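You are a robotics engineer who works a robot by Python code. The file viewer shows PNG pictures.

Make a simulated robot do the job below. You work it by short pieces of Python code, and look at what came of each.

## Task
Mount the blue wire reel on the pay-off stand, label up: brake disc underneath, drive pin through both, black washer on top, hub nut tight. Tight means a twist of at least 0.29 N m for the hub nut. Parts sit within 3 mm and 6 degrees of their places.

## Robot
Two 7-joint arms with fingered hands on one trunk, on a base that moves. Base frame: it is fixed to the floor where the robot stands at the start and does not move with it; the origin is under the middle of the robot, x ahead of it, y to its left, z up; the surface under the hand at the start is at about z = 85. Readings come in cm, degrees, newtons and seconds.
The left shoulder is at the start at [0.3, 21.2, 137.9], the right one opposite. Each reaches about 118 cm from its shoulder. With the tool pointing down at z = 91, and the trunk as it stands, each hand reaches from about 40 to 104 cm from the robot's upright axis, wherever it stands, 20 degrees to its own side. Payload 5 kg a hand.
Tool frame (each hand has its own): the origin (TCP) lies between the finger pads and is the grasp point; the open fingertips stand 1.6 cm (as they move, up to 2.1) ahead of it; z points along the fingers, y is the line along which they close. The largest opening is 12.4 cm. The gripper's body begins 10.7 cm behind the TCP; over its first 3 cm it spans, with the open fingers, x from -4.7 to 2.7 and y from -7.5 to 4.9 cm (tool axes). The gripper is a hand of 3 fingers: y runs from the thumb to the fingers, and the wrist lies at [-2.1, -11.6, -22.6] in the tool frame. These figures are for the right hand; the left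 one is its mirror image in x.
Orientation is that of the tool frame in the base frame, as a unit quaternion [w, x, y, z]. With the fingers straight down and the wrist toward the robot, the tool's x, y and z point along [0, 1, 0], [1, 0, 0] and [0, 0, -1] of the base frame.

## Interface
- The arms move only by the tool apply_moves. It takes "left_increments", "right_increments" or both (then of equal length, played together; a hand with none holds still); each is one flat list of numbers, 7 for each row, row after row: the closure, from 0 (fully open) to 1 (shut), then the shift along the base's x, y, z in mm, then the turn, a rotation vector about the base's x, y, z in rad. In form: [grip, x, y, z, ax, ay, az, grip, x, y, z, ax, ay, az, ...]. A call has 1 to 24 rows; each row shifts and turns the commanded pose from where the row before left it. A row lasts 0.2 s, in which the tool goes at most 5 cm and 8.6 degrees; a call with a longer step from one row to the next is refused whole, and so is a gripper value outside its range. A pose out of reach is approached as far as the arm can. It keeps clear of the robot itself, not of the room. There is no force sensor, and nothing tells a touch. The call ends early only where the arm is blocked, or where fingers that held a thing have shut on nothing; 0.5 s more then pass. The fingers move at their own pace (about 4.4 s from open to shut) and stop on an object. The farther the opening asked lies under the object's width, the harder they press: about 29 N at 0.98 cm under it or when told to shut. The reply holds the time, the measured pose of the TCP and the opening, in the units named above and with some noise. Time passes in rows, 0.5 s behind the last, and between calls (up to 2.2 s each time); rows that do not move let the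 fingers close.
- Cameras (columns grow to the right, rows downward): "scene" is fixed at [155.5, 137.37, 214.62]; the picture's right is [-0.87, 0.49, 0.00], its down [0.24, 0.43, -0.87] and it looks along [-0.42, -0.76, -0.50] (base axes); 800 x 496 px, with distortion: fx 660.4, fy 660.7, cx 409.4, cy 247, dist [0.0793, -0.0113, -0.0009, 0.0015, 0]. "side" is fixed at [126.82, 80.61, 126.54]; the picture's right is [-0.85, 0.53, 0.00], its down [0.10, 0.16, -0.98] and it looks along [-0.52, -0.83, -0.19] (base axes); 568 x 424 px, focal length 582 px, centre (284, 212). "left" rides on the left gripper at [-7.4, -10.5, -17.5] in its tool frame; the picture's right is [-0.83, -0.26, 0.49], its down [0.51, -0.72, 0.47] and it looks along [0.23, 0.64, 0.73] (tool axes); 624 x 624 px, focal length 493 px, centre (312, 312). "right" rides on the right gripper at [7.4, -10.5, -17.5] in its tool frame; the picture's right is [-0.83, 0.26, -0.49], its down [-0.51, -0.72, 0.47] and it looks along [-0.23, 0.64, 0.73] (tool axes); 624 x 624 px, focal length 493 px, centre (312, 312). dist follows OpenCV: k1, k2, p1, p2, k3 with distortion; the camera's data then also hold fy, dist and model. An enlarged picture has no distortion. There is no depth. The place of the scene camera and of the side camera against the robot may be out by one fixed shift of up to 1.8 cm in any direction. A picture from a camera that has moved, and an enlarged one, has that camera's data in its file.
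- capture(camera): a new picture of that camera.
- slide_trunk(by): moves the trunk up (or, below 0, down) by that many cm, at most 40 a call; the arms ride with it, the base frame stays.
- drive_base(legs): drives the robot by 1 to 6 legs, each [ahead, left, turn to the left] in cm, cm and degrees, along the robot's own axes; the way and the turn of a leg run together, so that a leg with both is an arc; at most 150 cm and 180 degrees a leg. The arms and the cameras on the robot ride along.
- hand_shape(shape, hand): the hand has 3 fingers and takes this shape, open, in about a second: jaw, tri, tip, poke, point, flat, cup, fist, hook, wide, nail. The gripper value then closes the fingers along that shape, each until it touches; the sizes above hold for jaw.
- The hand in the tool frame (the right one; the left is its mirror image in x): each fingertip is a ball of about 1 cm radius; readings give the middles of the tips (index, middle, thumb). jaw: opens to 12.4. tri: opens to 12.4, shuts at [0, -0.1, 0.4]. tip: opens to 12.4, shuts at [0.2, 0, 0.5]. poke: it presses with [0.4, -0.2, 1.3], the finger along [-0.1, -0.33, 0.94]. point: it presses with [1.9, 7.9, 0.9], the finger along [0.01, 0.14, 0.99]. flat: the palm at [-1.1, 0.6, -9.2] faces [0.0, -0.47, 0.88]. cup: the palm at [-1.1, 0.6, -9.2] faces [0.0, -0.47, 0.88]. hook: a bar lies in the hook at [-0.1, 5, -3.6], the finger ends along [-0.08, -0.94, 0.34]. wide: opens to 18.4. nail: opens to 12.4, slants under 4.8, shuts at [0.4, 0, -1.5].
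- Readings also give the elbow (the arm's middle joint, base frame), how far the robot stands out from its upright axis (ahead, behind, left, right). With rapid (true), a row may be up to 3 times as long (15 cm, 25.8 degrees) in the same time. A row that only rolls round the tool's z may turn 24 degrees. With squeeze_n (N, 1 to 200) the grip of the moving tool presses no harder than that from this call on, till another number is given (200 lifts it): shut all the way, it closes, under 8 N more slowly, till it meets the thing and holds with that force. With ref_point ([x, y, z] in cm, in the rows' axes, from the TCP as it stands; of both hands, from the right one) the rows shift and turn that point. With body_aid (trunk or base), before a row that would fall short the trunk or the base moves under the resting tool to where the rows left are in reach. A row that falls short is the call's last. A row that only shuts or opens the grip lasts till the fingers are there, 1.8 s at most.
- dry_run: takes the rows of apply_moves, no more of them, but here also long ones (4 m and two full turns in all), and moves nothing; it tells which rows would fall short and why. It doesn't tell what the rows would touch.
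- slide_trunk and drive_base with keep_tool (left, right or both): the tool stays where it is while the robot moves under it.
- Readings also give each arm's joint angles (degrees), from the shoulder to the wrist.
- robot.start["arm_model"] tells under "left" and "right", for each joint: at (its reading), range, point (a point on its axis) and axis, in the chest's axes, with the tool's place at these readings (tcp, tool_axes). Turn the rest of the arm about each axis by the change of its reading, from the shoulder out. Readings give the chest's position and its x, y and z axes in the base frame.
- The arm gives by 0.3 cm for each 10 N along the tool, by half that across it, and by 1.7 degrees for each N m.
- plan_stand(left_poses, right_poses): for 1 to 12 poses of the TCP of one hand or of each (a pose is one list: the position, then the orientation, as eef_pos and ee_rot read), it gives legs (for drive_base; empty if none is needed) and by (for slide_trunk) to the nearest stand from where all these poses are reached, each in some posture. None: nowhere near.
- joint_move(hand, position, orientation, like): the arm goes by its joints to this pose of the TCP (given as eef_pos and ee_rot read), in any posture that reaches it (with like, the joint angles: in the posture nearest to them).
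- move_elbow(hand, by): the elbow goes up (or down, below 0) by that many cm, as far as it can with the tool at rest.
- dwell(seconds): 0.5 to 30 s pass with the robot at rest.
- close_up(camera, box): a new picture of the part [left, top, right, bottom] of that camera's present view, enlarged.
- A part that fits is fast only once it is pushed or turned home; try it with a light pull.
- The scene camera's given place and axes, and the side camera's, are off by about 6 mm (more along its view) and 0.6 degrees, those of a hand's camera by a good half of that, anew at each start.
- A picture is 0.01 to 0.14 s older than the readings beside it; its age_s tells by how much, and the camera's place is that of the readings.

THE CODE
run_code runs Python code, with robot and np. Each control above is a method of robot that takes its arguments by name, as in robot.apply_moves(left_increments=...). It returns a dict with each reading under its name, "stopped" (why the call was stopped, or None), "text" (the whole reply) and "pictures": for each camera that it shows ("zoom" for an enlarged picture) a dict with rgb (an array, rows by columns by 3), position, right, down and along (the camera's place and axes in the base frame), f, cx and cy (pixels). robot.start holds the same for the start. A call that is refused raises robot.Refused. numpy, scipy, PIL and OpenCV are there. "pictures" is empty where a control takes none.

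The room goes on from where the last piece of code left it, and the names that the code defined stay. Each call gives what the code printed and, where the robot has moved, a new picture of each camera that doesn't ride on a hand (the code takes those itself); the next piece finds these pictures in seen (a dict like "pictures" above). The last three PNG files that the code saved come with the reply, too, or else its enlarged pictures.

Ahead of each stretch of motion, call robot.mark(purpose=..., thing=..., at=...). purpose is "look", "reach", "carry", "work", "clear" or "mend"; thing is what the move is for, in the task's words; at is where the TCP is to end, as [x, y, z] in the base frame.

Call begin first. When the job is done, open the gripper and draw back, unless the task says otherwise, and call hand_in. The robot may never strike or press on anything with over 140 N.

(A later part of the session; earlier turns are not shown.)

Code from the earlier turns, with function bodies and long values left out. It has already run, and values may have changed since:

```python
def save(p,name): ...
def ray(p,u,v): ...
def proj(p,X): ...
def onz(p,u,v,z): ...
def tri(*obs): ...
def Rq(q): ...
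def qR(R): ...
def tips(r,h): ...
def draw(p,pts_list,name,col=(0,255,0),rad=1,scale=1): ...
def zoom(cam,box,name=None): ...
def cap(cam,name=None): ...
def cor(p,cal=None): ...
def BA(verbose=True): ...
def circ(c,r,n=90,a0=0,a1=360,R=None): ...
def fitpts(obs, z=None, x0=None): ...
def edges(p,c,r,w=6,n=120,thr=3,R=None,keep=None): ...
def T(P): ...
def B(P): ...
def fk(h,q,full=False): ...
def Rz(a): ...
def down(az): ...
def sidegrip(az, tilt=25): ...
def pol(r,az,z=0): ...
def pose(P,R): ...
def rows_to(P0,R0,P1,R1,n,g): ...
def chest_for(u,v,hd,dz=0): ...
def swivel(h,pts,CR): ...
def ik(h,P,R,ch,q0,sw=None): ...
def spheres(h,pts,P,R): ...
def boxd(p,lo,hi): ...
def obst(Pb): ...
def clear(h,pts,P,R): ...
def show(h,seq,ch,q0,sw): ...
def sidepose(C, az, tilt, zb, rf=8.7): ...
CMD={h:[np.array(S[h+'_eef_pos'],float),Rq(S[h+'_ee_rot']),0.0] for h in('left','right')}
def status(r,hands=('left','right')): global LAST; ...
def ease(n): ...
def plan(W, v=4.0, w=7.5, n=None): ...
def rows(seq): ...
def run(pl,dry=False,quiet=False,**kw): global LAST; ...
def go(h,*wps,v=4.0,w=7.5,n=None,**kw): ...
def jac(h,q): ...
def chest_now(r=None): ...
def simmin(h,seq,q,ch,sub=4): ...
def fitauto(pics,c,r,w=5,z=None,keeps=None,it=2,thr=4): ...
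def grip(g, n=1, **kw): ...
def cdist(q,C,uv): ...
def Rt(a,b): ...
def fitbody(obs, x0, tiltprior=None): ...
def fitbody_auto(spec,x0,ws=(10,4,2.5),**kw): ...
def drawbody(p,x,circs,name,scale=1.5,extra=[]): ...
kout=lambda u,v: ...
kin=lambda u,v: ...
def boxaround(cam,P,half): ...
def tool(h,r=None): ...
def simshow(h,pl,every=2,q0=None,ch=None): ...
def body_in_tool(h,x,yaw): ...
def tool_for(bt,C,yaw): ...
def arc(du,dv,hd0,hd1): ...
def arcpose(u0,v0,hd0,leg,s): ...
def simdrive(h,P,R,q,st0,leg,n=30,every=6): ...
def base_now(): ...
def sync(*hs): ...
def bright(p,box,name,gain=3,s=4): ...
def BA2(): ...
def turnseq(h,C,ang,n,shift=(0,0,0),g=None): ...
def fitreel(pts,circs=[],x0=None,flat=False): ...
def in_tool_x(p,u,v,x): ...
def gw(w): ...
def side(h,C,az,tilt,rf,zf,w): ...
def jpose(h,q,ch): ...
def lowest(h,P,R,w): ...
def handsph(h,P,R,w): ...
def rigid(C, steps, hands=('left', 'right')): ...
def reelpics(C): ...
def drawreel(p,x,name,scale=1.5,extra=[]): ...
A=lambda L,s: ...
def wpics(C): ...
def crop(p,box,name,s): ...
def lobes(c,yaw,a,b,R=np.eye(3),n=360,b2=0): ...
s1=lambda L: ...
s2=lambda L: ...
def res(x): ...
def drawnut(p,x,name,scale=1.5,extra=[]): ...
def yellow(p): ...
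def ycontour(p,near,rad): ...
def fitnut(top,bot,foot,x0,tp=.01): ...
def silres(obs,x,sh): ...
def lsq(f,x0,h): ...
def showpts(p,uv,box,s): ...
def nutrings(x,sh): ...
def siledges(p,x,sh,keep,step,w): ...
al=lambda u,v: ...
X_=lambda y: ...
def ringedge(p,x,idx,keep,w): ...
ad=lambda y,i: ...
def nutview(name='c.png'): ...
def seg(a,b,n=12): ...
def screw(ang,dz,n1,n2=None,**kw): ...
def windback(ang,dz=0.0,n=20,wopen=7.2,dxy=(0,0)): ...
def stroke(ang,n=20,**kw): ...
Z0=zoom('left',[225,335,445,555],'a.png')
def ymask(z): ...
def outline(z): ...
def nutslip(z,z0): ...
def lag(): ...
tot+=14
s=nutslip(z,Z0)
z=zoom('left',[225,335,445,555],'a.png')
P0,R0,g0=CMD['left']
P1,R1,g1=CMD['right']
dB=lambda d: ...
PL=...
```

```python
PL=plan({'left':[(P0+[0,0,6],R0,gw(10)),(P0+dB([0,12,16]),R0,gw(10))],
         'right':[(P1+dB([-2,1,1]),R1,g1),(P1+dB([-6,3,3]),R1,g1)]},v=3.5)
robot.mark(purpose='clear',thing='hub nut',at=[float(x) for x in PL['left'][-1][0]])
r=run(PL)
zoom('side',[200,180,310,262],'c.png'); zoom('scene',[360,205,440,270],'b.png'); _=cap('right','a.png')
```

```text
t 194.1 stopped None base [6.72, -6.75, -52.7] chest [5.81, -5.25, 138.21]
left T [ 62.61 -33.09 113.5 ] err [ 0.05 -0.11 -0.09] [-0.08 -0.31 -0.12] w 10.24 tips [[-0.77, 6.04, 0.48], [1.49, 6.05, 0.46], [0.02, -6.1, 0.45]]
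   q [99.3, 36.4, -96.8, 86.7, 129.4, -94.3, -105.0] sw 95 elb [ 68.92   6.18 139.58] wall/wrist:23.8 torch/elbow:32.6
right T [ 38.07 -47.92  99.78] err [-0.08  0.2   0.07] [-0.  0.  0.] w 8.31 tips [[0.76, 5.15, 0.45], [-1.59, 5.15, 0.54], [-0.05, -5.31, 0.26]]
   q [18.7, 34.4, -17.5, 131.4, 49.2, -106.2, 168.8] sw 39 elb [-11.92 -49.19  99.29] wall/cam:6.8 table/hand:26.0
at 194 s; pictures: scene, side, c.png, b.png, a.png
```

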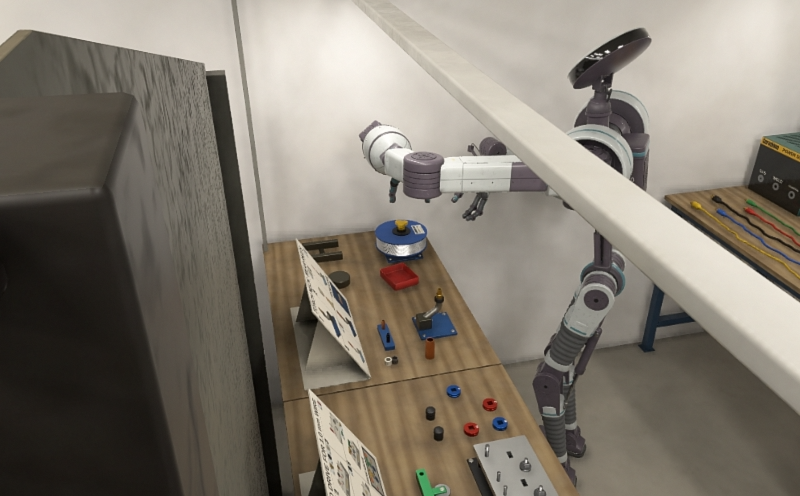

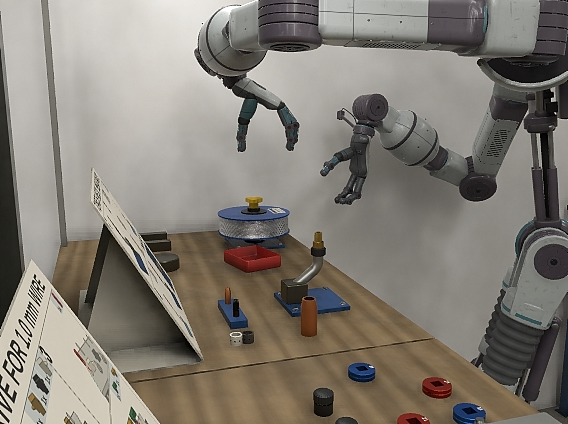

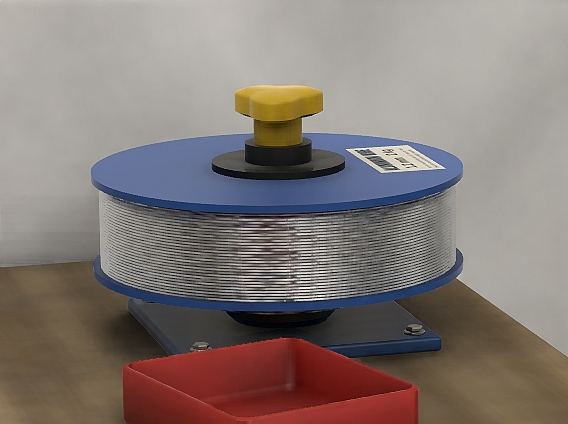

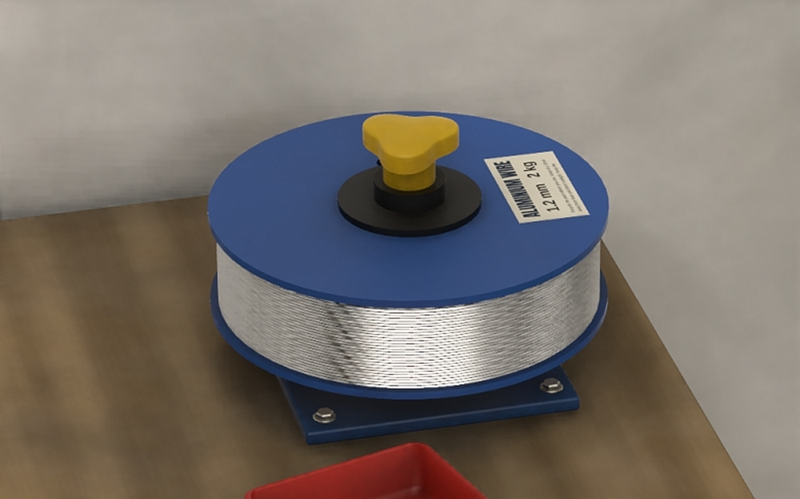

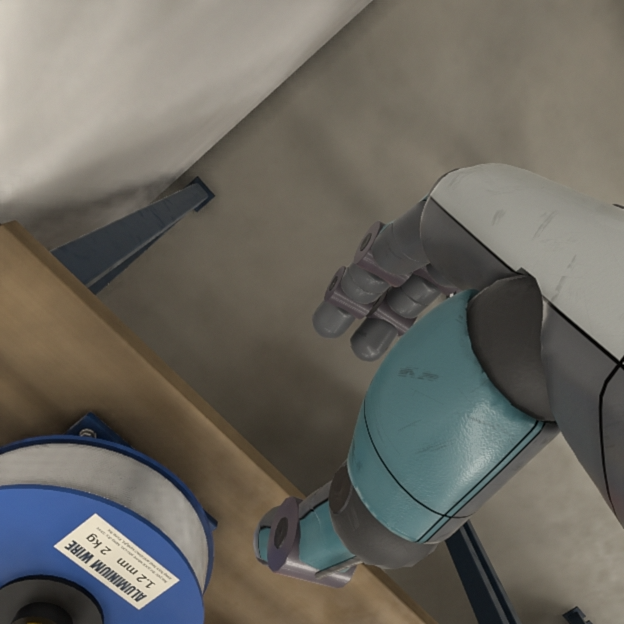

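```python
from PIL import Image
a=robot.start['pictures']['scene']['rgb']; b=robot.capture(camera='scene')['pictures']['scene']['rgb']
im=np.hstack([a[200:496,260:580],b[200:496,260:580]]); Image.fromarray(im).resize((1280,592),Image.LANCZOS).save('a.png')
a=robot.start['pictures']['side']['rgb']; b=robot.capture(camera='side')['pictures']['side']['rgb']
im=np.hstack([a[160:424,80:400],b[160:424,80:400]]); Image.fromarray(im).resize((1280,528),Image.LANCZOS).save('b.png')
_=nutview('c.png')
```

```text
at 194 s; pictures: a.png, b.png, c.png
```

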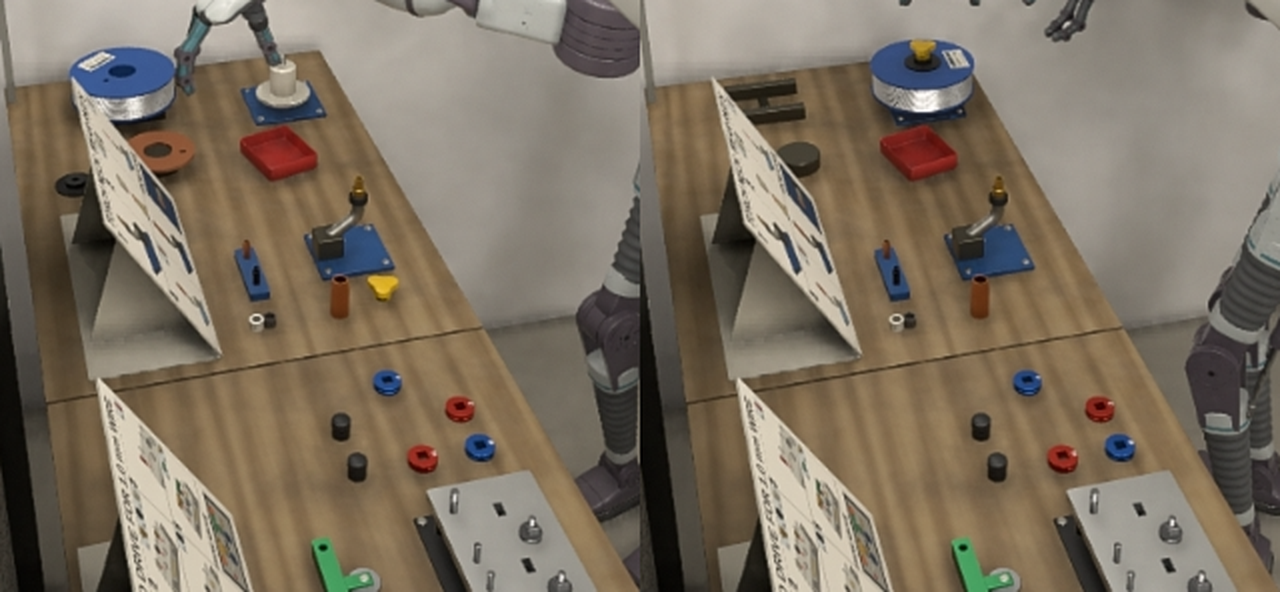

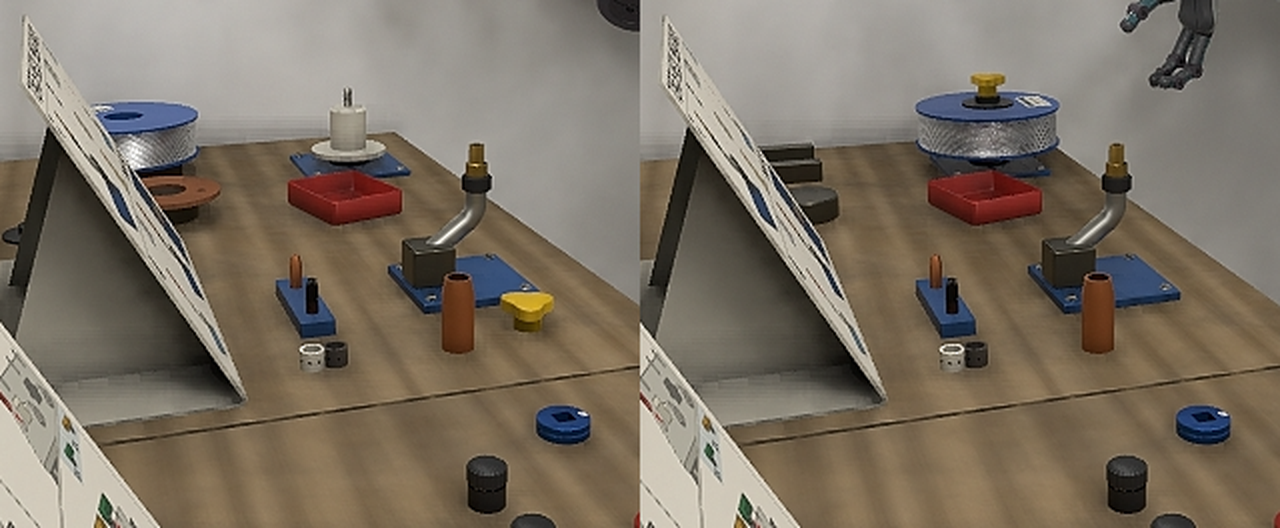

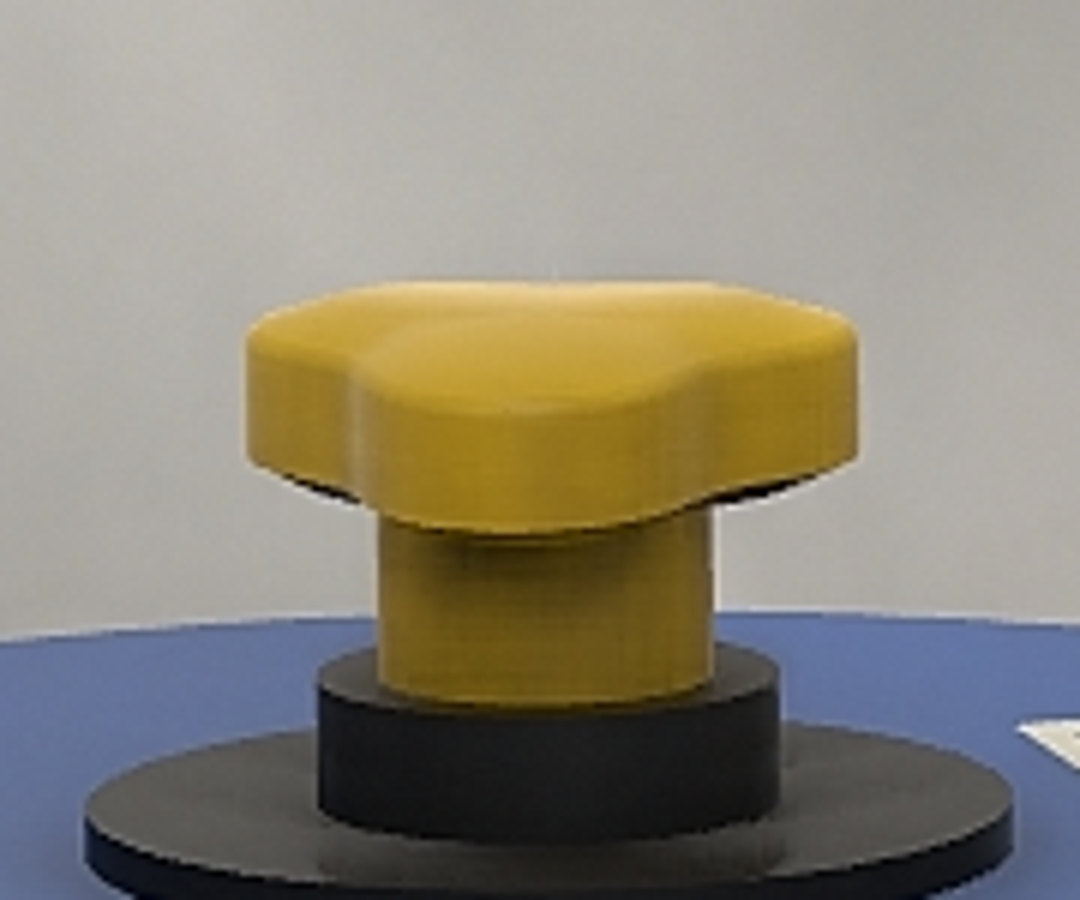

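Request:
hand_in()

```text
Handed in.
```

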